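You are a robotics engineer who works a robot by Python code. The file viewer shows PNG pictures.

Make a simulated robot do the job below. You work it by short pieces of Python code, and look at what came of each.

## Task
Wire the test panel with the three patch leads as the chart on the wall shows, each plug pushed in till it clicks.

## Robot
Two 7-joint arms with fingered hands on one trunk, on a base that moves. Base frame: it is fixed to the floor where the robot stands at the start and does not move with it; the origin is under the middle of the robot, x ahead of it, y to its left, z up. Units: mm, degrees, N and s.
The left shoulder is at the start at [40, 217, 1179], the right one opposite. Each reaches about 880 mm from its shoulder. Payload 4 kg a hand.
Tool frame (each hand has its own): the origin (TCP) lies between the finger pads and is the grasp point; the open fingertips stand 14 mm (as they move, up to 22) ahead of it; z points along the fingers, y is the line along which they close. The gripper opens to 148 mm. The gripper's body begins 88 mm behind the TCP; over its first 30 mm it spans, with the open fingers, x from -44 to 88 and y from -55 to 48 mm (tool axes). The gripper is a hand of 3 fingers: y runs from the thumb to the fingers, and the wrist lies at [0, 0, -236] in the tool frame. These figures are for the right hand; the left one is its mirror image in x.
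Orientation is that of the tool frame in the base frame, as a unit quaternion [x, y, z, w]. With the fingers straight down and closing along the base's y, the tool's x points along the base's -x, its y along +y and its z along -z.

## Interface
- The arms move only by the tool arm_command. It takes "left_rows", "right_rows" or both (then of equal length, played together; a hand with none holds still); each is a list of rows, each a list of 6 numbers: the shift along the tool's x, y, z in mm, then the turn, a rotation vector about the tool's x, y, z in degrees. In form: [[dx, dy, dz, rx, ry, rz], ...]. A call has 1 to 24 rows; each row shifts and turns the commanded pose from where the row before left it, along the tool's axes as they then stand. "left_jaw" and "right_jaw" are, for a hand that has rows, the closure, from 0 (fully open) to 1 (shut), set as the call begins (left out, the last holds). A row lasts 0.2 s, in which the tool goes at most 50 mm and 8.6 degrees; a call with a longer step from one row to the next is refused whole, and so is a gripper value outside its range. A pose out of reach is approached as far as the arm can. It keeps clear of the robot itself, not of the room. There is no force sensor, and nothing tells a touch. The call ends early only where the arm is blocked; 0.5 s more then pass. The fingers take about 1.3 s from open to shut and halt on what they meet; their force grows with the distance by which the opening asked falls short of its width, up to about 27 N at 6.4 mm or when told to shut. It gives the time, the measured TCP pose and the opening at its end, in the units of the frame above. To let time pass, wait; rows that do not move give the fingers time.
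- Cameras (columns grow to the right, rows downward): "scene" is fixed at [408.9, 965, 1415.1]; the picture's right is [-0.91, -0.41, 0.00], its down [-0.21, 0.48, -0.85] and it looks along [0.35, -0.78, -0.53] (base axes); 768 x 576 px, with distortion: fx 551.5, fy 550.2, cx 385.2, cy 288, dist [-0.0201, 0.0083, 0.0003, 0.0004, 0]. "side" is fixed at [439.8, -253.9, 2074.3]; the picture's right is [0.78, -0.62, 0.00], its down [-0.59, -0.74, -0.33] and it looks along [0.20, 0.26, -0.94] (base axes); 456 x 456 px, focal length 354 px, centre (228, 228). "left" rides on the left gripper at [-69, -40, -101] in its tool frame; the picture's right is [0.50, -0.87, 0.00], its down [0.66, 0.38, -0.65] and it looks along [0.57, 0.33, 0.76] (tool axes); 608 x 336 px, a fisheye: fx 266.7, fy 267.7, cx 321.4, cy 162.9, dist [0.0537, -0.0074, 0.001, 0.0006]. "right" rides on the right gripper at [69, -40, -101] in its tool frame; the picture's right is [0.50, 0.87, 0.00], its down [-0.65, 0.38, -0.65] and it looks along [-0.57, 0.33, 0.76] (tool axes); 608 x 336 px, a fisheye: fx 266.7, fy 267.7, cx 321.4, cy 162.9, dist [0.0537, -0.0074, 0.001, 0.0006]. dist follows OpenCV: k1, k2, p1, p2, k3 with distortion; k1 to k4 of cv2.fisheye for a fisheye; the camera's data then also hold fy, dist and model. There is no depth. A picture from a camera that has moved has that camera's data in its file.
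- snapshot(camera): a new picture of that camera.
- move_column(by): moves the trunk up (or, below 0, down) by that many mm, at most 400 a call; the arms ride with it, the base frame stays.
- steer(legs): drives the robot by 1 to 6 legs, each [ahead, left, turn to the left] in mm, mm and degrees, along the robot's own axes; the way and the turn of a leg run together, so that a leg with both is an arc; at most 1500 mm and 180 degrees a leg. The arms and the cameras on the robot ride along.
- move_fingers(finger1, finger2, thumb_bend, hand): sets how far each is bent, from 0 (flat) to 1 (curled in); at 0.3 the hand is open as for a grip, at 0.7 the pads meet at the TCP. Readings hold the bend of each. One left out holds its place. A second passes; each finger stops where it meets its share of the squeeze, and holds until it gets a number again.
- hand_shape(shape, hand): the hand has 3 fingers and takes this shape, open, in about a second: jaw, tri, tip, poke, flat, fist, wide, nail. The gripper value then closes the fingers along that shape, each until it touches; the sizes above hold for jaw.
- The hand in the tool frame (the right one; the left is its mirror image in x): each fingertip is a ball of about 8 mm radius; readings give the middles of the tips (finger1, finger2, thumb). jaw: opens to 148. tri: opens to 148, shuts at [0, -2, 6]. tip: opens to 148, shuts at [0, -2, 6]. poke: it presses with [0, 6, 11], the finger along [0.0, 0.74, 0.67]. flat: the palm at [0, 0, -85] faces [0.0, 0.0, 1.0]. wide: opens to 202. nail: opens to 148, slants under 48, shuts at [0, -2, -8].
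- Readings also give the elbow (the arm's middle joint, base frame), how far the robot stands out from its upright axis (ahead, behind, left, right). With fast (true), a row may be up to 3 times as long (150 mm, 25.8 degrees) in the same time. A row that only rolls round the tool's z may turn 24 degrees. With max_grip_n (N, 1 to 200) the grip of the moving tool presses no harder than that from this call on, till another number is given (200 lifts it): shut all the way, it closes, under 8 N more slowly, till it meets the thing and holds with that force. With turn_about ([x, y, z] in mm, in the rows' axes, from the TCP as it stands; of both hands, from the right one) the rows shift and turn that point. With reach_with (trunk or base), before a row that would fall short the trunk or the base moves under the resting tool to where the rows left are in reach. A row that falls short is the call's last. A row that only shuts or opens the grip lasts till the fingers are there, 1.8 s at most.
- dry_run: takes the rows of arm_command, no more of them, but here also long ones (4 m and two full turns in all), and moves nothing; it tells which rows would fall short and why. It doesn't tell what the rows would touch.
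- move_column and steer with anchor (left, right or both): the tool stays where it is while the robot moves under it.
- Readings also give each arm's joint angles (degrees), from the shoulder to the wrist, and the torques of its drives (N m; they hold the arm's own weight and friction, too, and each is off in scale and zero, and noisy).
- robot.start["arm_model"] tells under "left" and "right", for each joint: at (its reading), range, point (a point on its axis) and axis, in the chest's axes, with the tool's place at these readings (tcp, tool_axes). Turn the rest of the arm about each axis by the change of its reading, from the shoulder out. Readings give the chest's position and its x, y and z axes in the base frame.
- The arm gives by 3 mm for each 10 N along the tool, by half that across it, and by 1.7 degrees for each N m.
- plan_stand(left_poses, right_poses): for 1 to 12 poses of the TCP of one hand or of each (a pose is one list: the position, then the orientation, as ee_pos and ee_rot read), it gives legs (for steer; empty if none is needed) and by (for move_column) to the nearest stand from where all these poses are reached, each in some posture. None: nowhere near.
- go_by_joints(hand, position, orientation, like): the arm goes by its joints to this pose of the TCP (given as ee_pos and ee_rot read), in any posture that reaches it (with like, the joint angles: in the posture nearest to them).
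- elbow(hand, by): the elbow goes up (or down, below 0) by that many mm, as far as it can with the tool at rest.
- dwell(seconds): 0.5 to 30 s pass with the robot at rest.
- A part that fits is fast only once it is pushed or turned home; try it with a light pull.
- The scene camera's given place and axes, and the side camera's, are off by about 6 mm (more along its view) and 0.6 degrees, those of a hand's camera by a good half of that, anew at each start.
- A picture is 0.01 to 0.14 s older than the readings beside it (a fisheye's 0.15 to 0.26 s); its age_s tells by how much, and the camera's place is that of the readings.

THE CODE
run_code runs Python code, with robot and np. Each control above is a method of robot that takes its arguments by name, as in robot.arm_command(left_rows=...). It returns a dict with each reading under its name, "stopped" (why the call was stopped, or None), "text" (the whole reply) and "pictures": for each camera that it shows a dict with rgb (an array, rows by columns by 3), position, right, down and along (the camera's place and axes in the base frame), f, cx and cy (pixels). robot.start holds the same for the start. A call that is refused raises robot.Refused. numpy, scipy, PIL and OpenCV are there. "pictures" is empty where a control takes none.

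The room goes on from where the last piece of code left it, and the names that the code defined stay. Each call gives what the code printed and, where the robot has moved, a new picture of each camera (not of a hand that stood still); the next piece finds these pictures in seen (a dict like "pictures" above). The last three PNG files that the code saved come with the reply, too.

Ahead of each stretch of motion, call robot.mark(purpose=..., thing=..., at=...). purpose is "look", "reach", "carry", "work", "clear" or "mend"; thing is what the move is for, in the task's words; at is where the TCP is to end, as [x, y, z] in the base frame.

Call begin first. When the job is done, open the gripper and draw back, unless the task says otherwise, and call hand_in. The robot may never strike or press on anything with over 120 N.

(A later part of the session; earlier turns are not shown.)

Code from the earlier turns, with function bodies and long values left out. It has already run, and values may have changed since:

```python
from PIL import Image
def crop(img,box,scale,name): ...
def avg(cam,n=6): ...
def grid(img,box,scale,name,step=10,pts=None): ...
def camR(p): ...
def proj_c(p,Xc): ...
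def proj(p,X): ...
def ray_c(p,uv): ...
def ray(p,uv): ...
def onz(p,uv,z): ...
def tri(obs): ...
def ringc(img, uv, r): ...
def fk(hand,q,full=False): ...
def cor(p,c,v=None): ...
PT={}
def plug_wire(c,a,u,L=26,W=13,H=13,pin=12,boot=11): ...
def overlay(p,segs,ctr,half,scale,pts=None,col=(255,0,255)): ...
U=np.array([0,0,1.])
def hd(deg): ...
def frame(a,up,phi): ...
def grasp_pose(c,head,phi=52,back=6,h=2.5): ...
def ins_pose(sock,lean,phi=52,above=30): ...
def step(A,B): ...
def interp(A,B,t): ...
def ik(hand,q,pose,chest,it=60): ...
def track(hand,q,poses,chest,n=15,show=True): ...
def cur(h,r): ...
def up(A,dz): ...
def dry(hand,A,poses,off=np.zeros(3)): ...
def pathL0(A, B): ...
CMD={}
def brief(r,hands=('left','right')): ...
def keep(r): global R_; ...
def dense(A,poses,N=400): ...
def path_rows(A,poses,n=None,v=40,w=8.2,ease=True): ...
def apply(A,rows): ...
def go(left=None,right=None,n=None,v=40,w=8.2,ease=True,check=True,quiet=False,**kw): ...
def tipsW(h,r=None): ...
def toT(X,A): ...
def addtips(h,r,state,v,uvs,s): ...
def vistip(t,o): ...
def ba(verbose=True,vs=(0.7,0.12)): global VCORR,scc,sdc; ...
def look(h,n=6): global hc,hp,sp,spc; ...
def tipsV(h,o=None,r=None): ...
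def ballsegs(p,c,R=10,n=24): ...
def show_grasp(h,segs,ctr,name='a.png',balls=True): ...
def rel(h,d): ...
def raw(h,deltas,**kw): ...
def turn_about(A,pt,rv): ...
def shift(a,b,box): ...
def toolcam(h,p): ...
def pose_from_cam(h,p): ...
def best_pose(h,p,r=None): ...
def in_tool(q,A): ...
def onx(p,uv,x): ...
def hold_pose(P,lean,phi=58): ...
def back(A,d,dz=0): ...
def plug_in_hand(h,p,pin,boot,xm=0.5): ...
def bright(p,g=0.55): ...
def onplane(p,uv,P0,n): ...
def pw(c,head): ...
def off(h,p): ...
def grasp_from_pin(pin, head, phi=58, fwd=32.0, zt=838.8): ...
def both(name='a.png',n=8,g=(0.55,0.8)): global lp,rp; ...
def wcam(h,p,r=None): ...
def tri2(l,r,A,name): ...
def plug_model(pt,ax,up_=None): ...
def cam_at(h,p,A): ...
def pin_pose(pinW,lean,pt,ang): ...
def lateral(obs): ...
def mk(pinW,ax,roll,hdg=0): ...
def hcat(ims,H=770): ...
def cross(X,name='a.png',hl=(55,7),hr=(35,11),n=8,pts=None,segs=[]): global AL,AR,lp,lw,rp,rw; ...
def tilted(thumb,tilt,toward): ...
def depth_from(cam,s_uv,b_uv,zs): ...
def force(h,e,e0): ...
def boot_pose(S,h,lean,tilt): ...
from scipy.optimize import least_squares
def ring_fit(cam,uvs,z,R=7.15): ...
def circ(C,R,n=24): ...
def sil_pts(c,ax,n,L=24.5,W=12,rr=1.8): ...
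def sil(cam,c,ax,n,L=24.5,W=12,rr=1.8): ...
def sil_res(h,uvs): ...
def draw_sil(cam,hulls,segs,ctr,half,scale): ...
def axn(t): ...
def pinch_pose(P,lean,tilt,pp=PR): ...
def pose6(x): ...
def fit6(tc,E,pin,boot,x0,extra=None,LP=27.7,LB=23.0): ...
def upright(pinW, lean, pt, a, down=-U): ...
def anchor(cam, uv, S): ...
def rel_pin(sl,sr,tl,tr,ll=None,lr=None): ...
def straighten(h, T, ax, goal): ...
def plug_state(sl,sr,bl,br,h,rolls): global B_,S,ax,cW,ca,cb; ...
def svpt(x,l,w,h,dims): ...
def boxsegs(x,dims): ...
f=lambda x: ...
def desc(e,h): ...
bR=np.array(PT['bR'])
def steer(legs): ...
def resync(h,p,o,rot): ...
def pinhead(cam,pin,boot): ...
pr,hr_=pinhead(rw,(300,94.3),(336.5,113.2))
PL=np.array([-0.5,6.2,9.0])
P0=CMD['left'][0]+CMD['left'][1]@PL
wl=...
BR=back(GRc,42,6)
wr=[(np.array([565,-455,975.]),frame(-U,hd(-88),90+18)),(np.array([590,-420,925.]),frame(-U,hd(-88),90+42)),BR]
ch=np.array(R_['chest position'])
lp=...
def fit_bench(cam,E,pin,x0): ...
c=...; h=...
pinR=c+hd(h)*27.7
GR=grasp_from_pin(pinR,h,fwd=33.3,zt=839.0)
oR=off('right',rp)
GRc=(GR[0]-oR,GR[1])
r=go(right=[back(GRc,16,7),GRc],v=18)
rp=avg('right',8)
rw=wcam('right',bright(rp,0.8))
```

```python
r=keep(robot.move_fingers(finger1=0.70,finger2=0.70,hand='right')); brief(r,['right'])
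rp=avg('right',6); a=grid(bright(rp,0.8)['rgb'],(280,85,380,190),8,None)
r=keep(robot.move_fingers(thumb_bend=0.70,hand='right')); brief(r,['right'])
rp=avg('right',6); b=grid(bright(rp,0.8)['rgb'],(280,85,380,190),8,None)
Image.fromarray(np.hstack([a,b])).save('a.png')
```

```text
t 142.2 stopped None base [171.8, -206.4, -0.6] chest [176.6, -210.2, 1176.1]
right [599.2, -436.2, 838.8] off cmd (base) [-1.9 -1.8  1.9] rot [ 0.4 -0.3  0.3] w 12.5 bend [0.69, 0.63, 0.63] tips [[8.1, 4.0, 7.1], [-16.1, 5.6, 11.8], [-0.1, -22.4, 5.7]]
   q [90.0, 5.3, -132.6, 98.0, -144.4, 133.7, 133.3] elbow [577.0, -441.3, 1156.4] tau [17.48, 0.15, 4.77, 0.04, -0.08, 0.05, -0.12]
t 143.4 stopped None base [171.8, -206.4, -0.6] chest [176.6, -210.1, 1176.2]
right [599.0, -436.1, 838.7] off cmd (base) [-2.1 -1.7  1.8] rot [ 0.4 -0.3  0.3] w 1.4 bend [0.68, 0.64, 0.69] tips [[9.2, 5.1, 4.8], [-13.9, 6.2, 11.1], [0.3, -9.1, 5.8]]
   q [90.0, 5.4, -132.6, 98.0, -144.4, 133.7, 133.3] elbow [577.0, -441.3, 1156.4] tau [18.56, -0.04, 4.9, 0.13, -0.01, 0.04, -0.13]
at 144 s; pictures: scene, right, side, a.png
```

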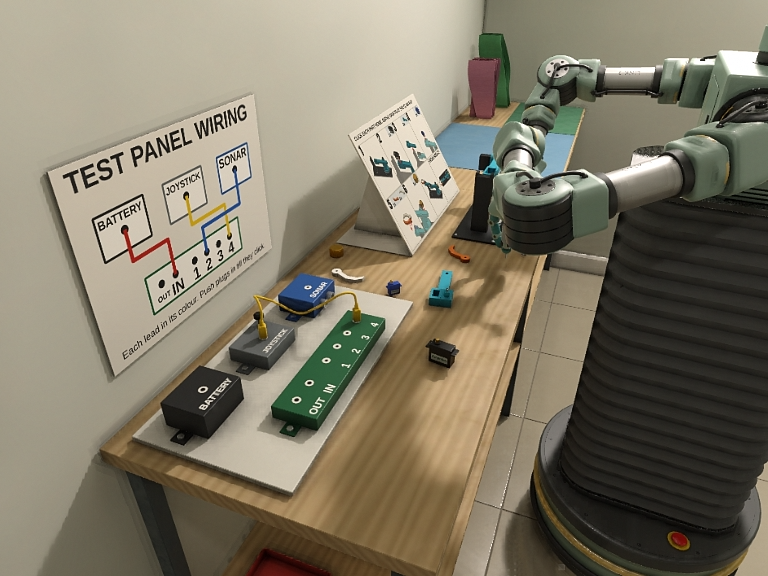

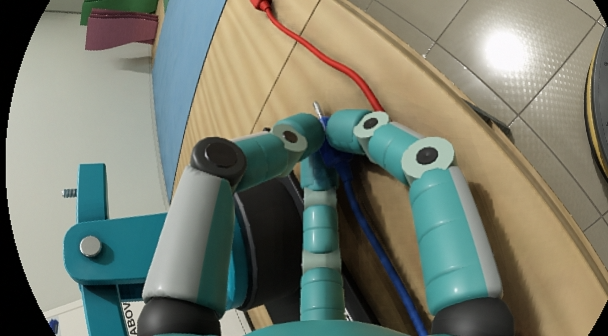

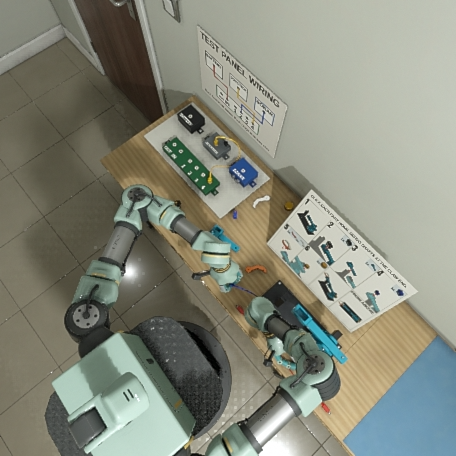

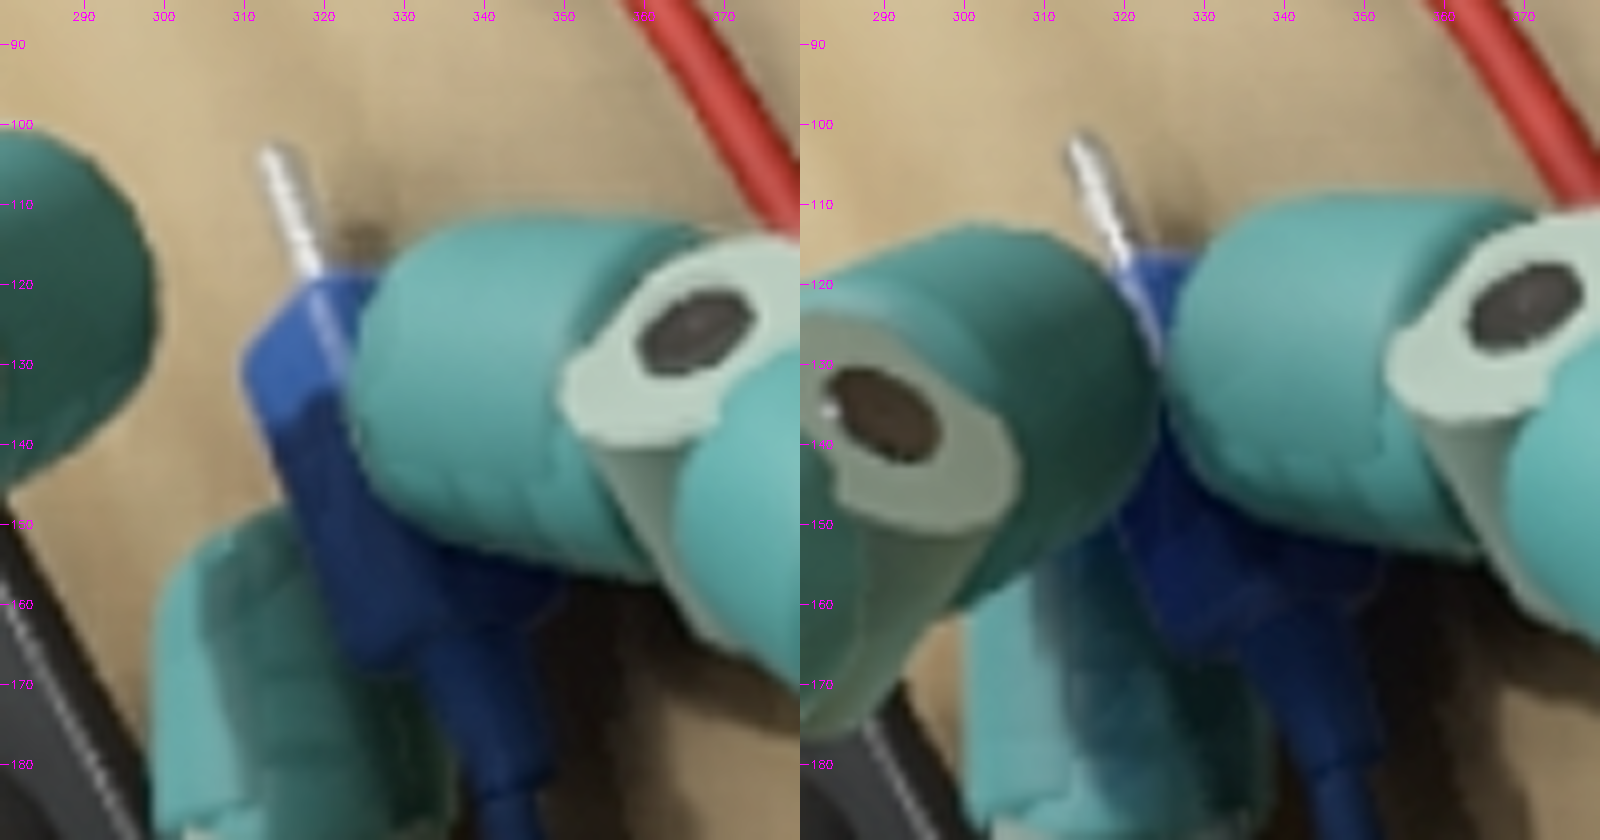

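```python
tc=toolcam('right',bright(rp,0.7)); A=best_pose('right',rp); zt=A[1].T@U; z0=826.6-A[0][2]
E=[(321,116.3),(326,116.8),(319.5,151),(323,159),(326,164.5),(330,166.3),(352.5,156),(351,159.5)]
x6=fit6(tc,E,np.array([314.2,101.2]),np.array([347.5,178.5]),[-2,7,12,32,10,0],lambda c,a,n: np.r_[(c@zt-z0)*0.8,(a@zt)*10])
c,a_,n=pose6(x6)
Image.fromarray(draw_sil(tc,[sil(tc,c,a_,n)],[(c+a_*27.7,c-a_*23)],c,55,8)).save('a.png')
for nm,t in zip(('f1','f2','th'),R_['right_fingertips']): d=np.array(t)-c; print(nm,'s %.1f n %.1f side %.1f'%(d@a_,d@n,d@np.cross(a_,n)))
```

```text
fit [-1.2  5.7 12.1 30.3 10.2 -0.1] rms 0.71 pin [ 3.7 -8.  35.6] axis [ 0.18 -0.5   0.85]
f1 s -4.0 n 4.2 side 11.3
f2 s -3.3 n 0.1 side -12.3
th s 2.3 n 16.0 side 1.1
at 144 s; pictures: a.png
```

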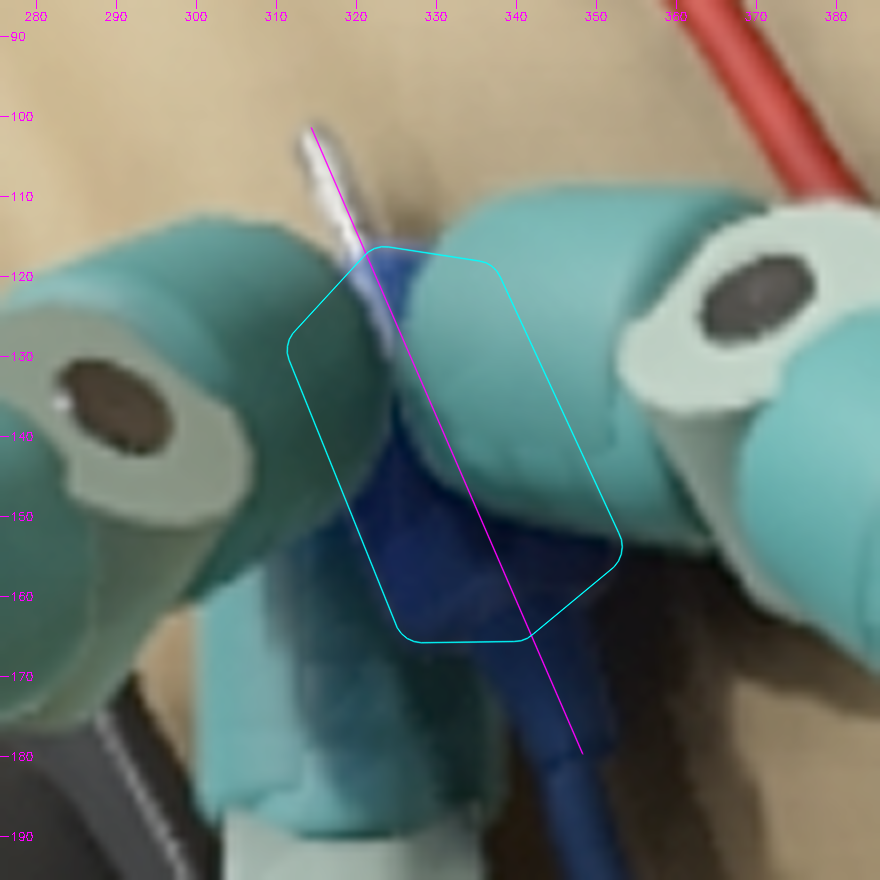

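```python
PRr=np.array([-2.3,5.6,8.0]); P0=CMD['right'][0]+CMD['right'][1]@PRr; P1=CMD['left'][0]+CMD['left'][1]@PL
wr=[pinch_pose(P0+[0,3,12],-88,-58,PRr),pinch_pose(P0+[-6,26,55],-89,-38,PRr),pinch_pose(P0+[-16,62,120],-92,-8,PRr),pinch_pose([575,-340,1010],-98,26,PRr)]
wl=[pinch_pose(P1+[-3,0,25],97,18,PL),pinch_pose([578,-92,1010],108,30,PL)]
ch=np.array(R_['chest position']); track('left',R_['left_joint angles'],wl,ch); track('right',R_['right_joint angles'],wr,ch)
robot.mark(purpose='carry',thing='blue lead',at=wr[-1][0].round().tolist())
r=go(left=wl,right=wr,v=26)
if r:
    lp=avg('left',6); rp=avg('right',6)
    a=grid(bright(lp,0.6)['rgb'],(270,85,370,190),8,None); b=grid(bright(rp,0.7)['rgb'],(280,85,380,190),8,None)
    Image.fromarray(np.hstack([a,b])).save('a.png')
```

```text
left [588. -92. 906.] q [  73.   44.  -78.  122. -126.   94.  145.] err 0.0 worst 0.0 elbow [ 484.  242. 1103.] wrist [ 579.  -19. 1130.]
left [ 575.  -82. 1015.] q [  76.   52.  -63.  131. -116.   93.  157.] err 0.1 worst 0.1 elbow [ 452.  281. 1132.] wrist [ 539.   30. 1219.]
right [ 601. -431.  849.] q [  91.    5. -133.   97. -144.  134.  132.] err 0.0 worst 0.0 elbow [ 578. -437. 1163.] wrist [ 594. -232.  974.]
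right [ 595. -412.  893.] q [  96.   19. -117.  110. -139.  128.  134.] err 0.1 worst 0.1 elbow [ 566. -516. 1201.] wrist [ 593. -267. 1078.]
right [ 585. -380.  957.] q [  94.   37.  -93.  120. -128.  118.  135.] err 0.2 worst 0.2 elbow [ 522. -620. 1200.] wrist [ 586. -348. 1190.]
right [ 572. -348. 1015.] q [  80.   52.  -67.  127. -111.   96.  143.] err 0.2 worst 0.3 elbow [ 455. -698. 1148.] wrist [ 557. -451. 1227.]
rows 12
t 147.2 stopped None base [171.8, -206.4, -0.6] chest [176.7, -210.6, 1177.4]
left [575.0, -85.8, 1015.5] off cmd (base) [-0.4 -3.3  0.8] rot [ 0.5 -0.2 -0.2] w 5.0 bend [0.65, 0.66, 0.7] tips [[-13.6, 7.7, 9.6], [11.9, 6.1, 9.5], [0.5, -7.5, 5.6]]
   q [76.2, 52.6, -61.8, 133.0, -117.0, 94.3, 158.8] elbow [456.7, 280.6, 1134.0] tau [13.67, 1.24, 5.94, -0.34, -0.13, -0.27, -0.02]
right [568.6, -349.7, 1016.8] off cmd (base) [-2.9 -1.6  2.1] rot [ 0.1 -0.2  0.5] w 2.3 bend [0.69, 0.63, 0.69] tips [[8.3, 6.9, 6.2], [-16.5, 6.5, 11.9], [0.3, -9.1, 5.8]]
   q [79.9, 52.1, -65.2, 128.1, -111.2, 97.3, 143.0] elbow [453.1, -699.6, 1147.4] tau [14.57, 1.09, 6.8, 0.33, 0.24, -0.16, -0.03]
at 147 s; pictures: scene, right, left, side, a.png
```

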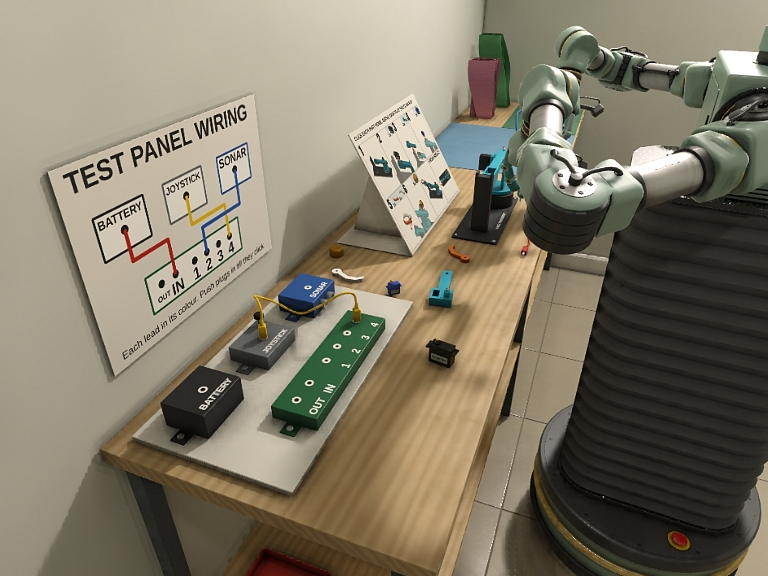

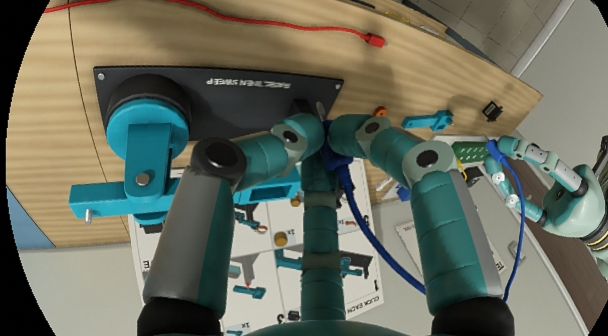

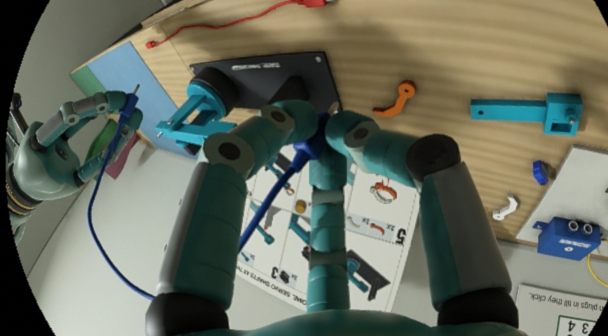

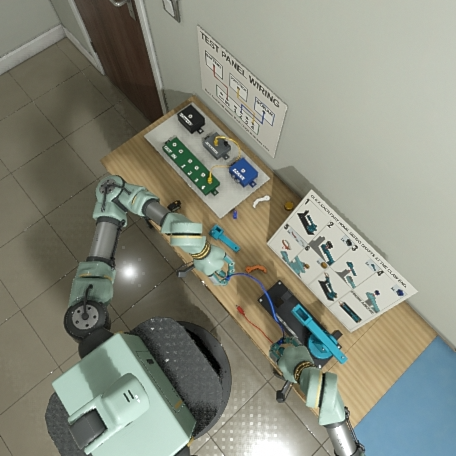

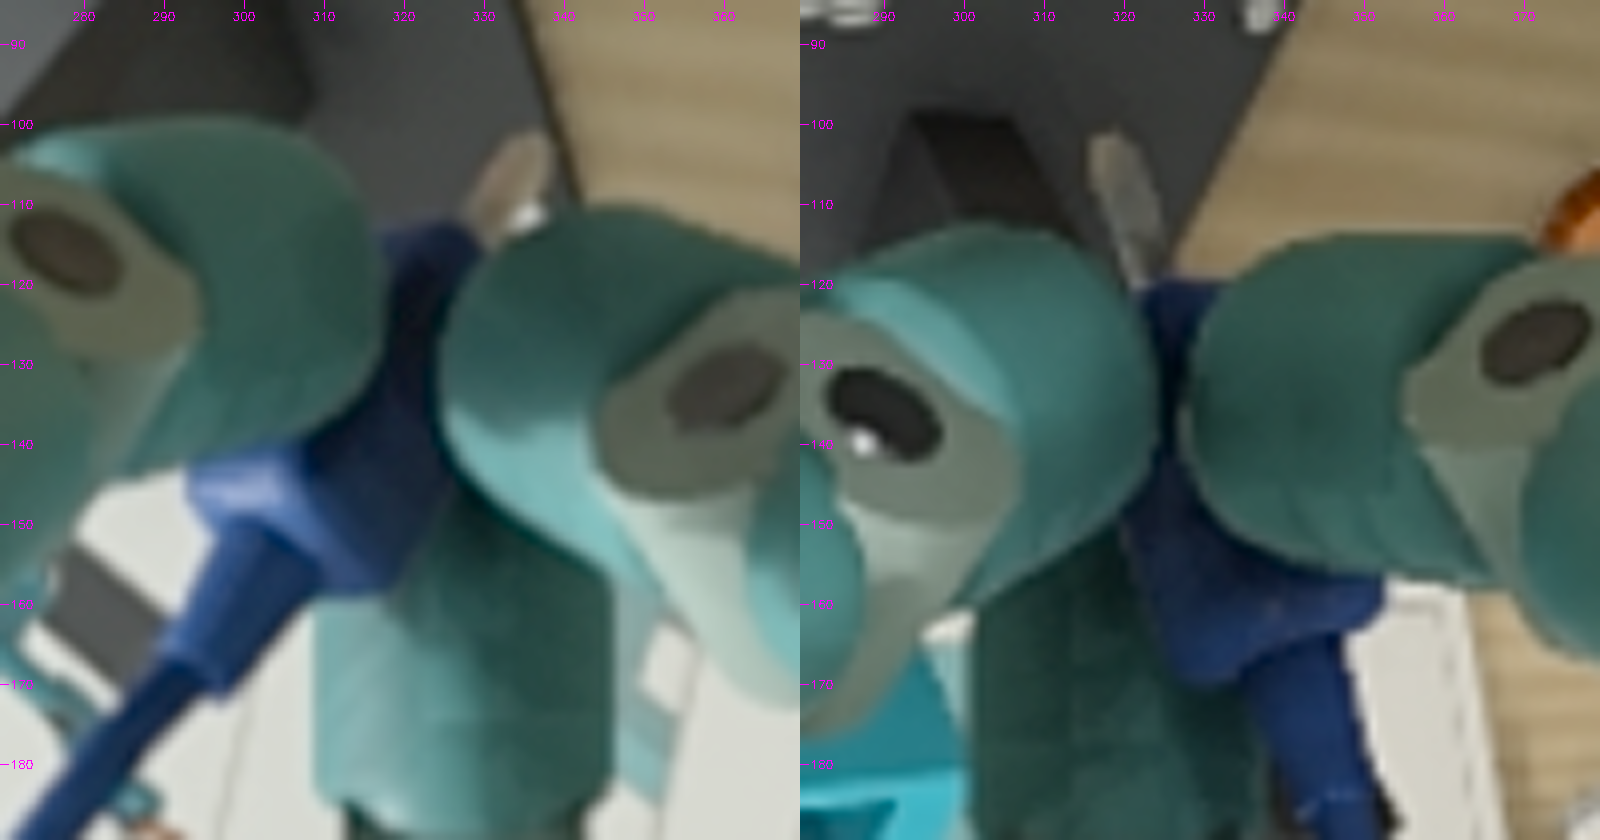

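```python
offs={'left':(off('left',lp),),'right':(off('right',rp),)}; print(offs)
robot.mark(purpose='carry',thing='blue lead to the panel',at=[593,420,1015])
r=steer([[17,506,0]])
lp=avg('left',8); rp=avg('right',8); print(off('left',lp),off('right',rp))
a=grid(bright(lp,0.6)['rgb'],(110,75,160,135),13,None,5); b=grid(bright(rp,0.7)['rgb'],(475,125,525,185),13,None,5)
Image.fromarray(np.hstack([a,b])).save('a.png')
a=grid(bright(lp,0.6)['rgb'],(270,85,370,190),8,None); b=grid(bright(rp,0.6)['rgb'],(280,85,380,190),8,None)
Image.fromarray(np.hstack([a,b])).save('b.png')
```

```text
{'left': (array([-1.07, -3.05,  0.19]),), 'right': (array([-2.97, -1.74,  1.81]),)}
t 150.4 stopped None base [194.0, 305.0, 0.0] chest [196.0, 302.0, 1177.0]
left [591.8, 431.3, 1017.0] off cmd (base) [-4.5 -1.9  2.3] rot [ 0.6 -0.3 -0.1] w 5.0 bend [0.65, 0.66, 0.7] tips [[-13.6, 7.7, 9.6], [11.9, 6.1, 9.5], [0.5, -7.5, 5.6]]
   q [76.2, 52.6, -61.8, 133.0, -117.0, 94.3, 158.8] elbow [470.5, 795.2, 1133.7] tau [13.54, 2.42, 6.24, -0.41, -0.03, -0.32, -0.03]
right [590.1, 167.4, 1015.8] off cmd (base) [-5.1 -0.1  1.1] rot [ 0.2 -0.2  0.5] w 2.3 bend [0.69, 0.63, 0.69] tips [[8.3, 6.9, 6.2], [-16.5, 6.5, 11.9], [0.3, -9.1, 5.8]]
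   q [79.9, 52.0, -65.2, 128.2, -111.2, 97.4, 143.1] elbow [474.6, -182.3, 1146.0] tau [15.37, 0.89, 6.3, 0.22, 0.11, -0.22, -0.07]
[-4.51 -1.64  1.95] [-5.74  0.1   0.93]
at 150 s; pictures: scene, right, left, side, a.png, b.png
```

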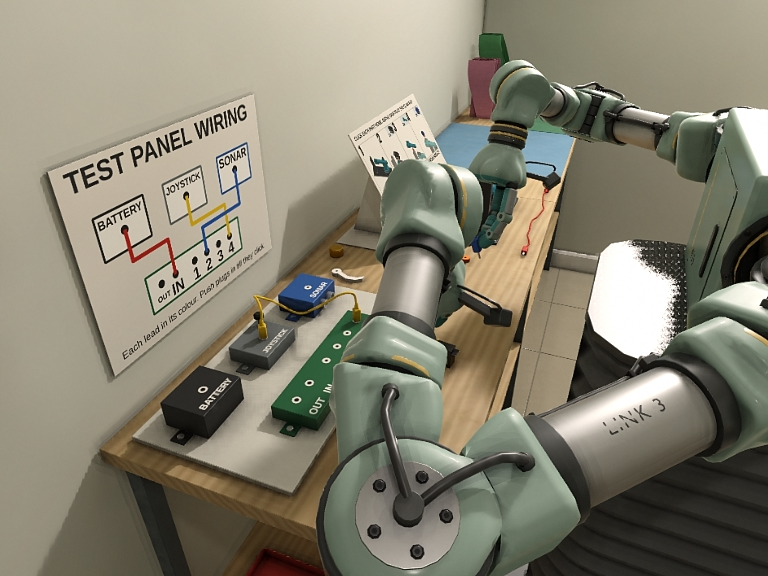

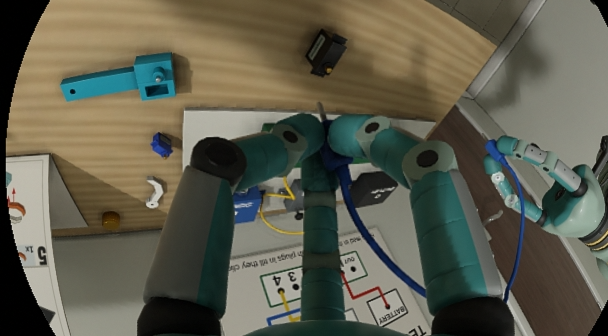

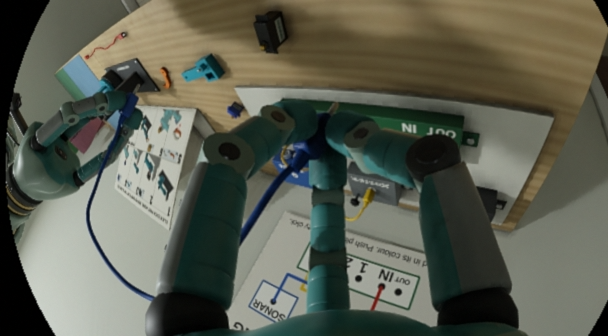

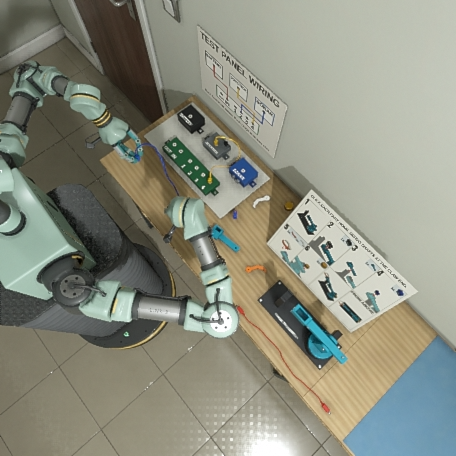

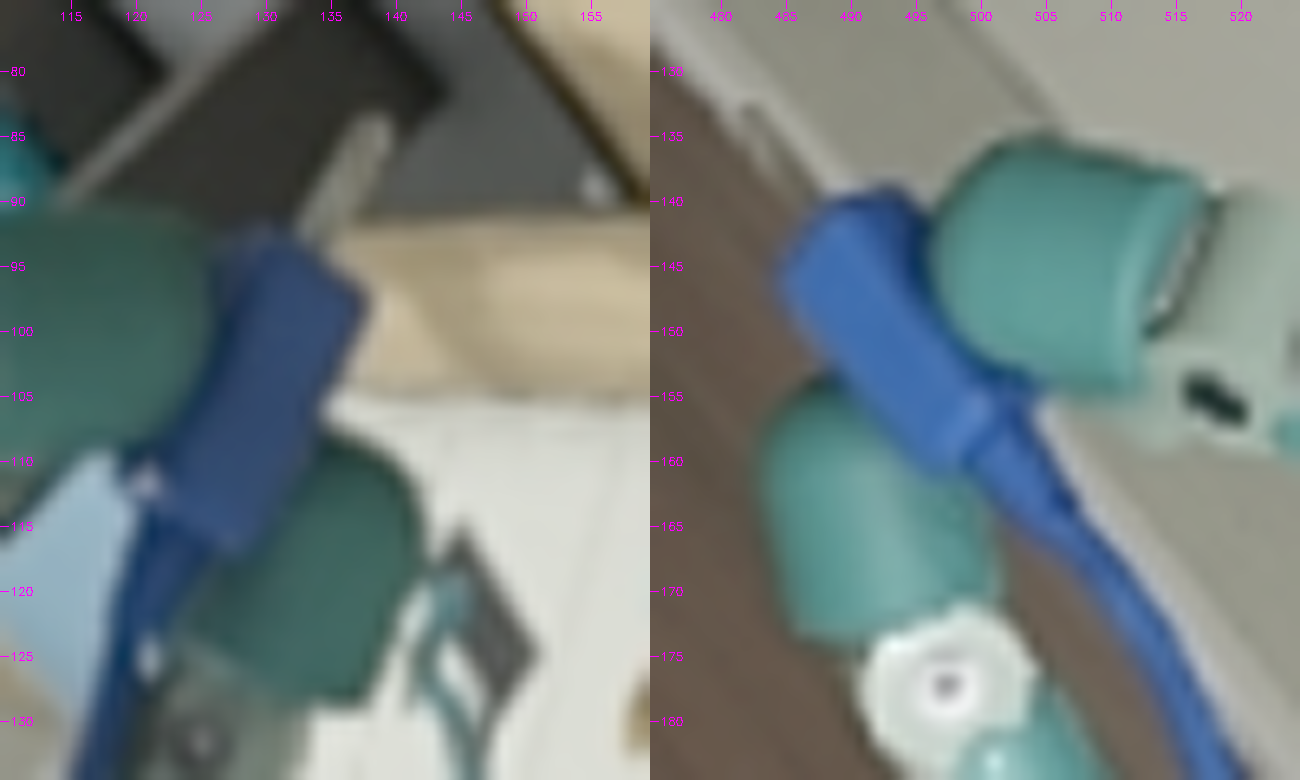

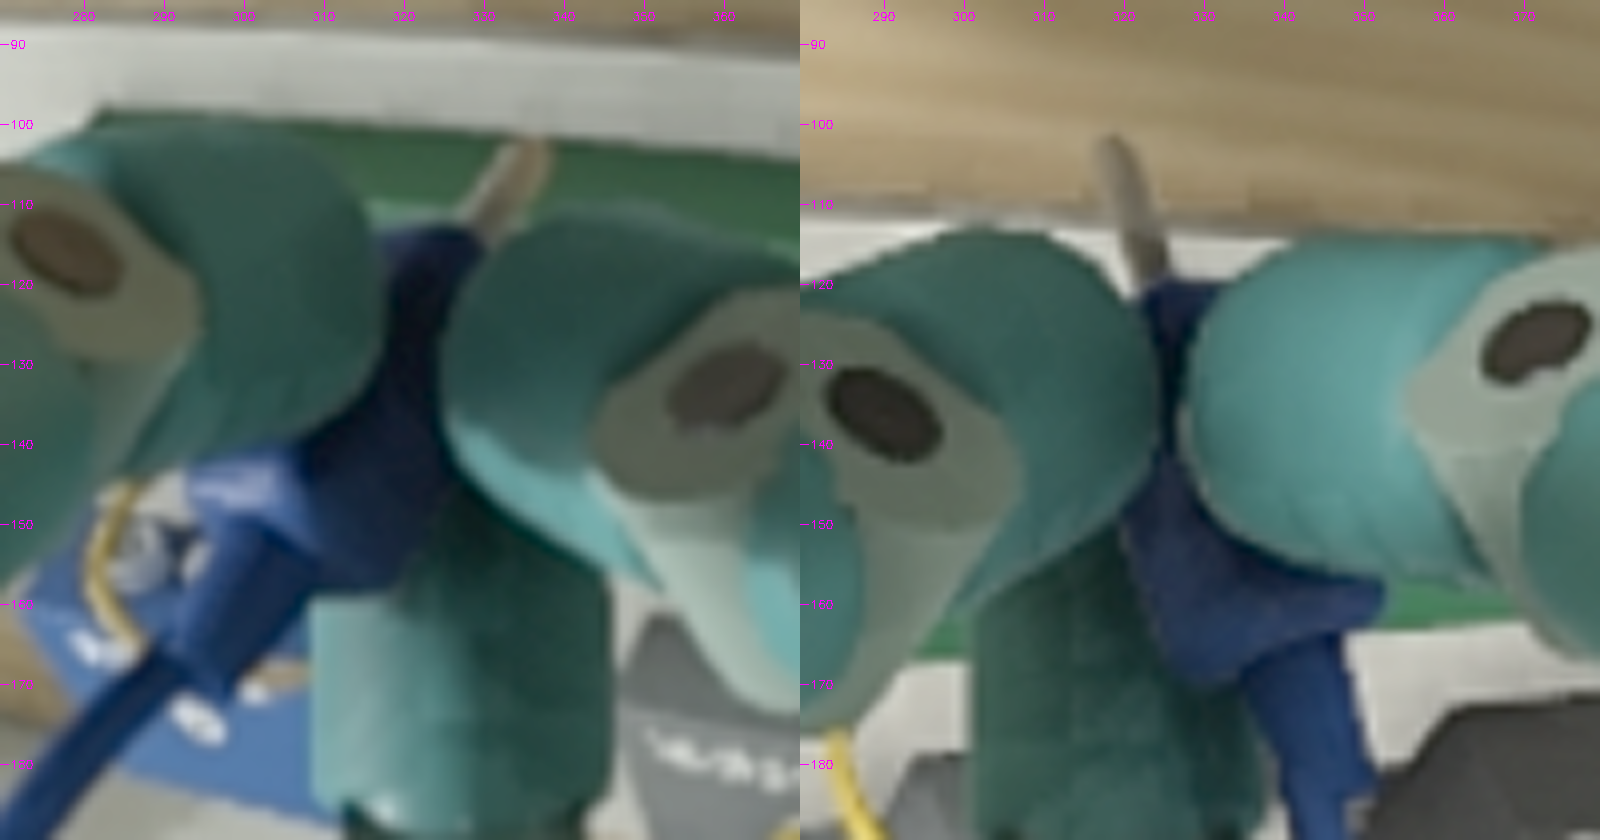

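```python
resync('left',lp,[-1.0,-1.0,1.5],[0.3,-0.3,0.0]); resync('right',rp,[-1.5,-0.5,1.8],[0.1,-0.2,0.4])
lw,rw=wcam('left',lp),wcam('right',rp); AL=best_pose('left',lp); AR=best_pose('right',rp)
def on_own_ray(own,uv,oth,uv2):
    d=ray(own,np.array(uv,float)); e=ray(oth,np.array(uv2,float)); t=np.linalg.lstsq(np.array([d,-e]).T,oth['position']-own['position'],rcond=None)[0]
    X=own['position']+d*t[0]; return X,np.linalg.norm(X-oth['position']-e*t[1])
def inhand(h,pin,boot,pin2,boot2):
    own,oth,A=(lw,rw,AL) if h=='left' else (rw,lw,AR)
    P,e1=on_own_ray(own,pin,oth,pin2); B,e2=on_own_ray(own,boot,oth,boot2); p,b=toT(P,A)[0],toT(B,A)[0]; a=(p-b)/np.linalg.norm(p-b)
    print(h,'pin',p.round(1),'boot',b.round(1),'len %.1f'%np.linalg.norm(p-b),'axis',a.round(3),'miss %.1f %.1f'%(e1,e2),'ang %.1f'%np.degrees(np.arctan2(-a[1],a[2])),'world axis',(A[1]@a).round(2))
    c=p-a*27.7; n=np.array([0,-a[2],a[1]]); n/=np.linalg.norm(n)
    for nm,t in zip(('f1','f2','th'),R_[h+'_fingertips']): d=np.array(t)-c; print('  ',nm,'s %.1f n %.1f side %.1f'%(d@a,d@n,d@np.cross(a,n)))
    return p,a
ptL,axL=inhand('left',(336.3,101.8),(293.7,168.5),(482.3,132.8),(505.8,165))
ptR,axR=inhand('right',(318.3,101.3),(346,185),(138.7,83.5),(120.5,122.5))
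S2=np.array(PT['2'])+[-0.7,-1.0,0.8]; SS=np.array(PT['son']); ch=np.array(R_['chest position'])
HL=upright(S2+U*14,112,ptL,axL); track('left',R_['left_joint angles'],[HL],ch)
def view(h,p,A,S):
    c=cam_at(h,p,A); d=S-c['position']
    return 'px %s dist %.0f elev %.0f head %.0f'%(proj(c,np.array([S,S+U*45])).round().tolist(),np.linalg.norm(d),np.degrees(np.arcsin(-d[2]/np.linalg.norm(d))),np.degrees(np.arctan2(d[1],d[0])))
print('own',view('left',lp,HL,S2))
for P,lean in [((800,170,950),-95),((830,170,945),-95),((860,180,945),-100),((860,180,945),-85),((880,195,940),-90),((830,150,930),-90)]:
    HR=upright(P,lean,ptR,axR); print(P,lean,view('right',rp,HR,S2)); track('right',R_['right_joint angles'],[HR],ch)
```

```text
left pin [-0.9 -7.7 35.9] boot [ 0.8 19.1 -5.1] len 49.0 axis [-0.03 -0.55  0.84] miss 1.0 0.4 ang 33.0 world axis [-0.04  0.05 -1.  ]
   f1 s -2.3 n 1.5 side -13.7
   f2 s -2.4 n 2.9 side 11.8
   th s 2.2 n 16.4 side 0.5
right pin [ 5.6 -6.5 34.1] boot [-10.6  19.5  -5.4] len 50.0 axis [ 0.33 -0.52  0.79] miss 0.1 1.3 ang 33.4 world axis [-0.33 -0.08 -0.94]
   f1 s -0.4 n 4.2 side 12.5
   f2 s -3.7 n 1.4 side -12.6
   th s 5.0 n 17.7 side 2.2
left [768. 350. 901.] q [  68.   31.  -70.   93. -127.   78.  148.] err 0.0 worst 0.0 elbow [ 539.  683. 1065.] wrist [ 711.  466. 1099.]
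own px [[346.0, 87.0], [311.0, 141.0]] dist 166 elev 42 head -31
(800, 170, 950) -95 px [[447.0, 6.0], [469.0, 39.0]] dist 306 elev 33 head 70
right [791. 159. 982.] q [  73.   44.  -67.  101. -126.   77.  133.] err 0.0 worst 0.3 elbow [ 506. -146. 1110.] wrist [ 692.   53. 1168.]
(830, 170, 945) -95 px [[469.0, -11.0], [494.0, 23.0]] dist 296 elev 33 head 76
right [821. 159. 977.] q [  74.   41.  -67.   92. -124.   76.  128.] err 0.0 worst 0.0 elbow [ 518. -130. 1109.] wrist [ 722.   53. 1163.]
(860, 180, 945) -100 px [[490.0, -50.0], [522.0, -14.0]] dist 275 elev 36 head 81
right [850. 170. 977.] q [  75.   36.  -68.   87. -128.   76.  132.] err 0.0 worst 0.0 elbow [ 535. -107. 1110.] wrist [ 742.   73. 1163.]
(860, 180, 945) -85 px [[471.0, -11.0], [496.0, 23.0]] dist 298 elev 33 head 87
right [853. 167. 977.] q [  76.   35.  -67.   77. -114.   77.  106.] err 0.0 worst 0.0 elbow [ 540. -100. 1115.] wrist [ 774.   46. 1163.]
(880, 195, 940) -90 px [[490.0, -40.0], [521.0, -4.0]] dist 275 elev 35 head 89
right [872. 183. 972.] q [  76.   31.  -68.   74. -118.   76.  113.] err 0.0 worst 0.0 elbow [ 551.  -80. 1113.] wrist [ 783.   69. 1158.]
(830, 150, 930) -90 px [[477.0, 17.0], [500.0, 51.0]] dist 312 elev 28 head 79
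right [822. 138. 962.] q [  72.   42.  -66.   89. -118.   75.  117.] err 0.0 worst 0.0 elbow [ 510. -139. 1103.] wrist [ 733.   24. 1148.]
at 150 s; pictures: none, as the robot has not moved
```

```python
oL=np.array([-1.0,0.3,1.7]); oR=np.array([-1.0,0.3,1.7])
HL=upright(S2+U*14-oL,112,ptL,axL); HR=upright([815,150,935],-80,ptR,axR); print(view('right',rp,HR,S2))
wl=[(np.array([690,385,985.]),interp(CMD['left'],HL,0.6)[1]),up(HL,30),HL]
wr=[(np.array([720,150,1005.]),interp(CMD['right'],HR,0.6)[1]),HR]
robot.mark(purpose='carry',thing='blue plug to socket 2',at=HL[0].round().tolist())
r=go(left=wl,right=wr,v=30)
if r:
    freeL=R_['left_joint torques']; cross(S2+U*20,hl=(55,7),hr=(30,13),n=8); print(off('left',lp))
```

```text
px [[445.0, 41.0], [464.0, 74.0]] dist 330 elev 27 head 80
rows 10
t 153.7 stopped None base [194.0, 304.9, 0.0] chest [197.5, 303.2, 1176.7]
left [768.1, 352.5, 899.2] off cmd (base) [-0.7  2.6 -0.2] rot [ 0.1 -0.3  0. ] w 5.0 bend [0.65, 0.66, 0.7] tips [[-13.6, 7.7, 9.6], [11.9, 6.1, 9.5], [0.5, -7.5, 5.6]]
   q [67.0, 31.1, -68.3, 95.1, -129.0, 79.6, 147.9] elbow [536.1, 685.8, 1058.9] tau [19.68, 1.79, 7.33, 1.91, 0.11, -0.28, -0.06]
right [808.8, 140.4, 970.8] off cmd (base) [-0.6  3.5  3.7] rot [-0.1 -0.1  0.2] w 2.3 bend [0.69, 0.63, 0.69] tips [[7.3, 7.3, 5.8], [-16.5, 6.5, 11.9], [0.3, -9.1, 5.8]]
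   q [73.4, 43.4, -65.3, 87.9, -111.5, 79.0, 102.9] elbow [508.0, -143.0, 1106.1] tau [19.13, 1.71, 7.63, 2.04, 0.31, -0.36, -0.02]
[-0.63  2.13 -0.37]
at 154 s; pictures: scene, right, left, side, a.png
```

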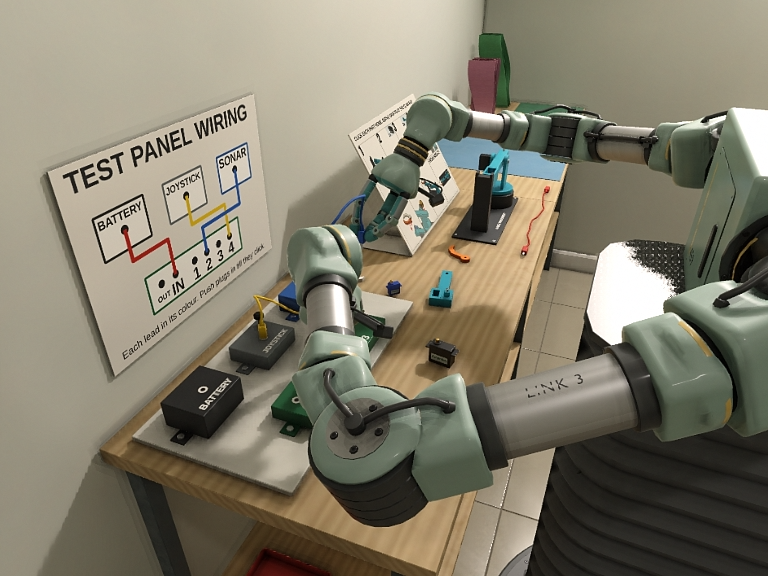

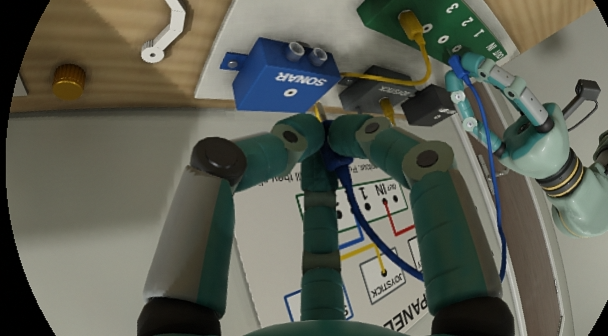

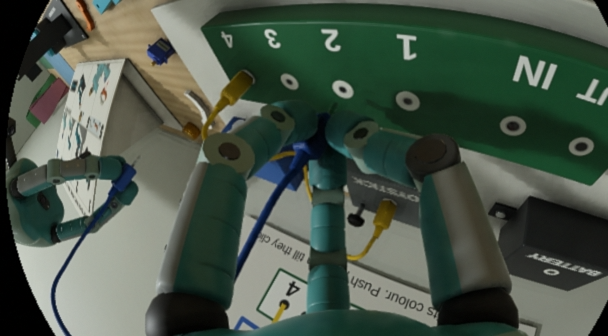

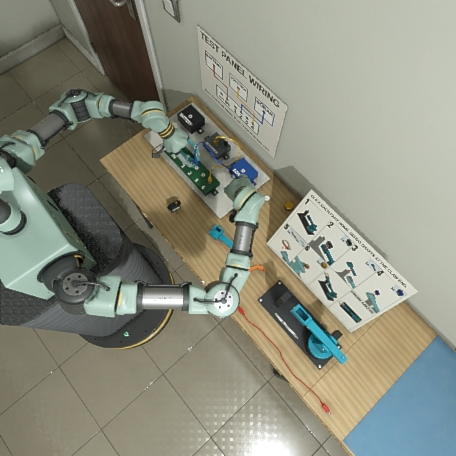

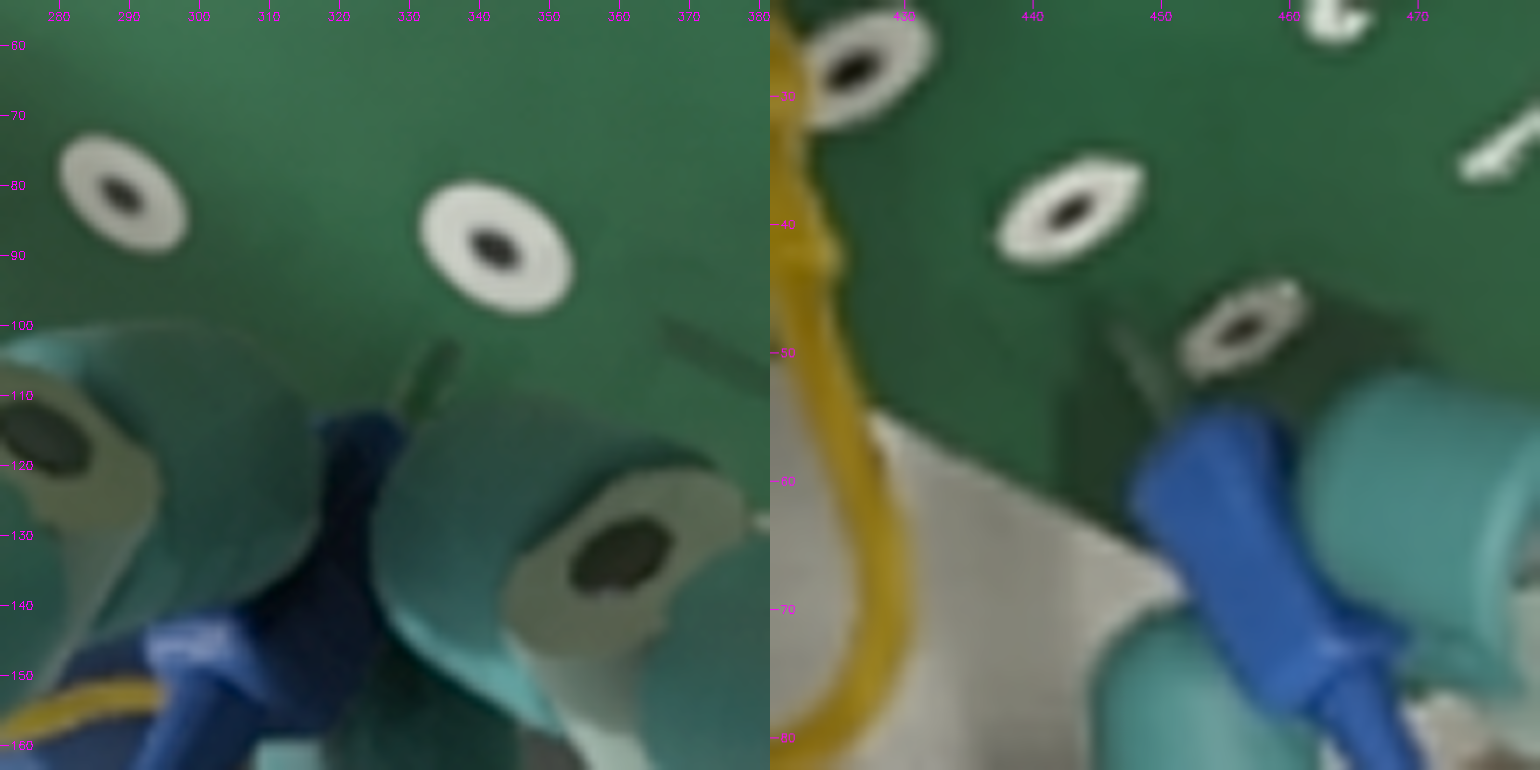

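```python
sl=ringc(lp['rgb'],(342,89),15)[0]; sr=ringc(rp['rgb'],(443,39),7)[0]; print(sl,sr)
S,T,ax,ca,cb=rel_pin(sl,(443.0,39.0),(335.7,102.2),(446.3,47.6),[(335.7,102.2),(293.7,168.5)],[(446.3,47.6),(467.3,82)])
nW=hd(112); ims=[]
for cam,h,s in((ca,55,7),(cb,26,15)):
    cc=T-ax*27.7; n=nW-ax*(nW@ax); ims.append(draw_sil(cam,[sil(cam,cc,ax,n/np.linalg.norm(n))],[(T,T-ax*50.7)],T+U*24,h,s))
Image.fromarray(hcat(ims)).save('a.png')
```

```text
[342.4   88.85] [442.85  38.87]
socket [772.7 339.1 853.3] [[-0.0, -1.2], [-0.2, 0.6]] tip-socket [ 1.65  0.33 10.87] [[0.0, 0.63], [0.07, -0.32]]
axis [ 0.04 -0.02 -1.  ] slant 2.4
at 154 s; pictures: a.png
```

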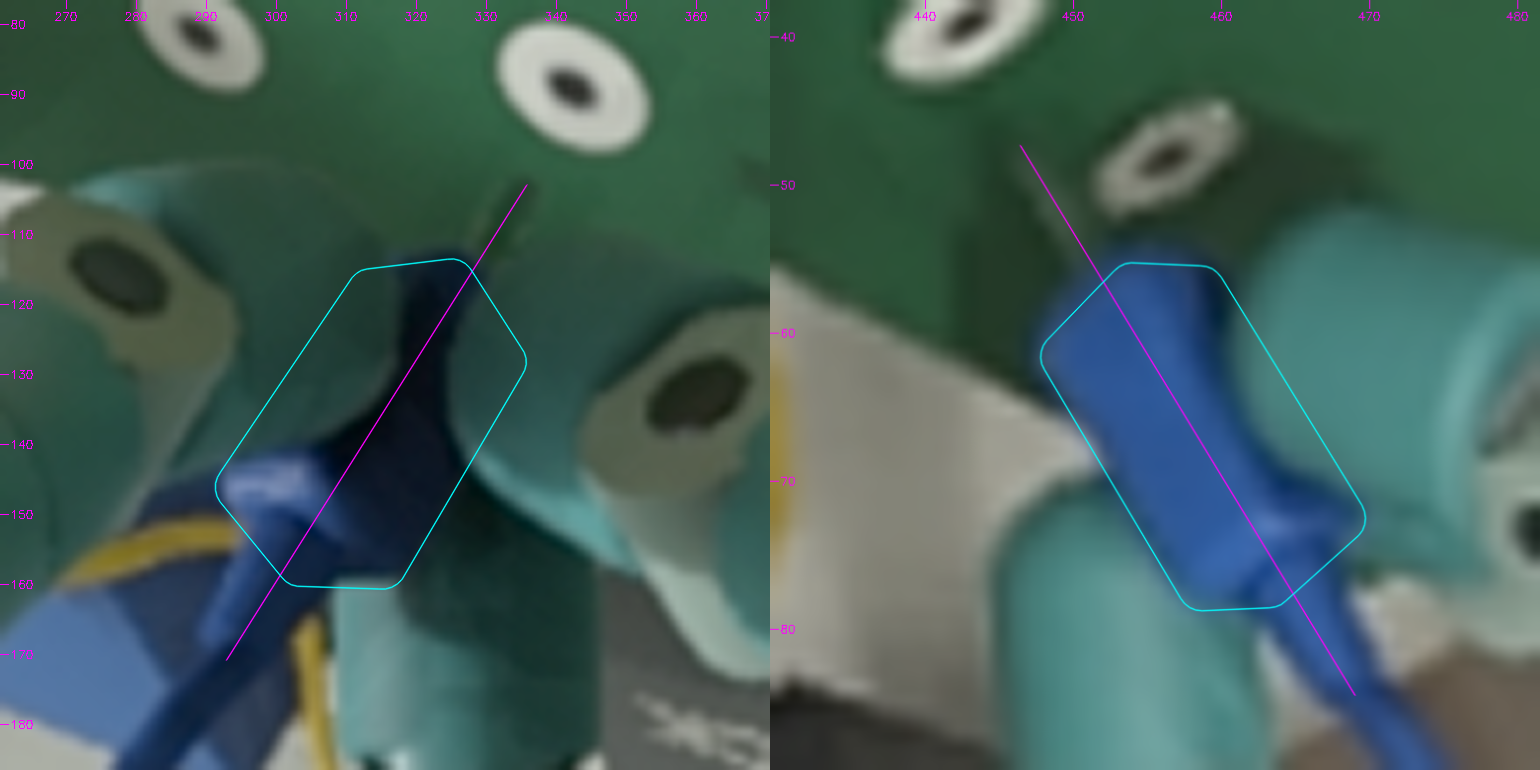

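```python
H=straighten('left',T,ax,S+U*2.5)
robot.mark(purpose='work',thing='blue plug into socket 2',at=(H[0]-U*16).round().tolist())
r=go(left=H,v=7); freeL=R_['left_joint torques']
cross(S+U*8,hl=(32,12),hr=(18,21),n=10); print(off('left',lp))
```

```text
rows 3
t 154.6 stopped None base [194.0, 304.9, 0.0] chest [197.6, 303.1, 1176.7]
left [766.5, 350.0, 890.8] off cmd (base) [-1.9  1.1 -0.7] rot [ 0.3 -0.2  0.1] w 5.0 bend [0.65, 0.66, 0.7] tips [[-13.6, 7.7, 9.6], [11.9, 6.1, 9.5], [0.5, -7.5, 5.6]]
   q [67.7, 29.9, -69.4, 92.8, -128.1, 81.2, 147.0] elbow [540.9, 678.0, 1062.1] tau [20.07, 0.61, 6.41, 1.85, 0.08, -0.19, 0.0]
[-1.1   0.67 -0.34]
at 155 s; pictures: scene, left, side, a.png
```

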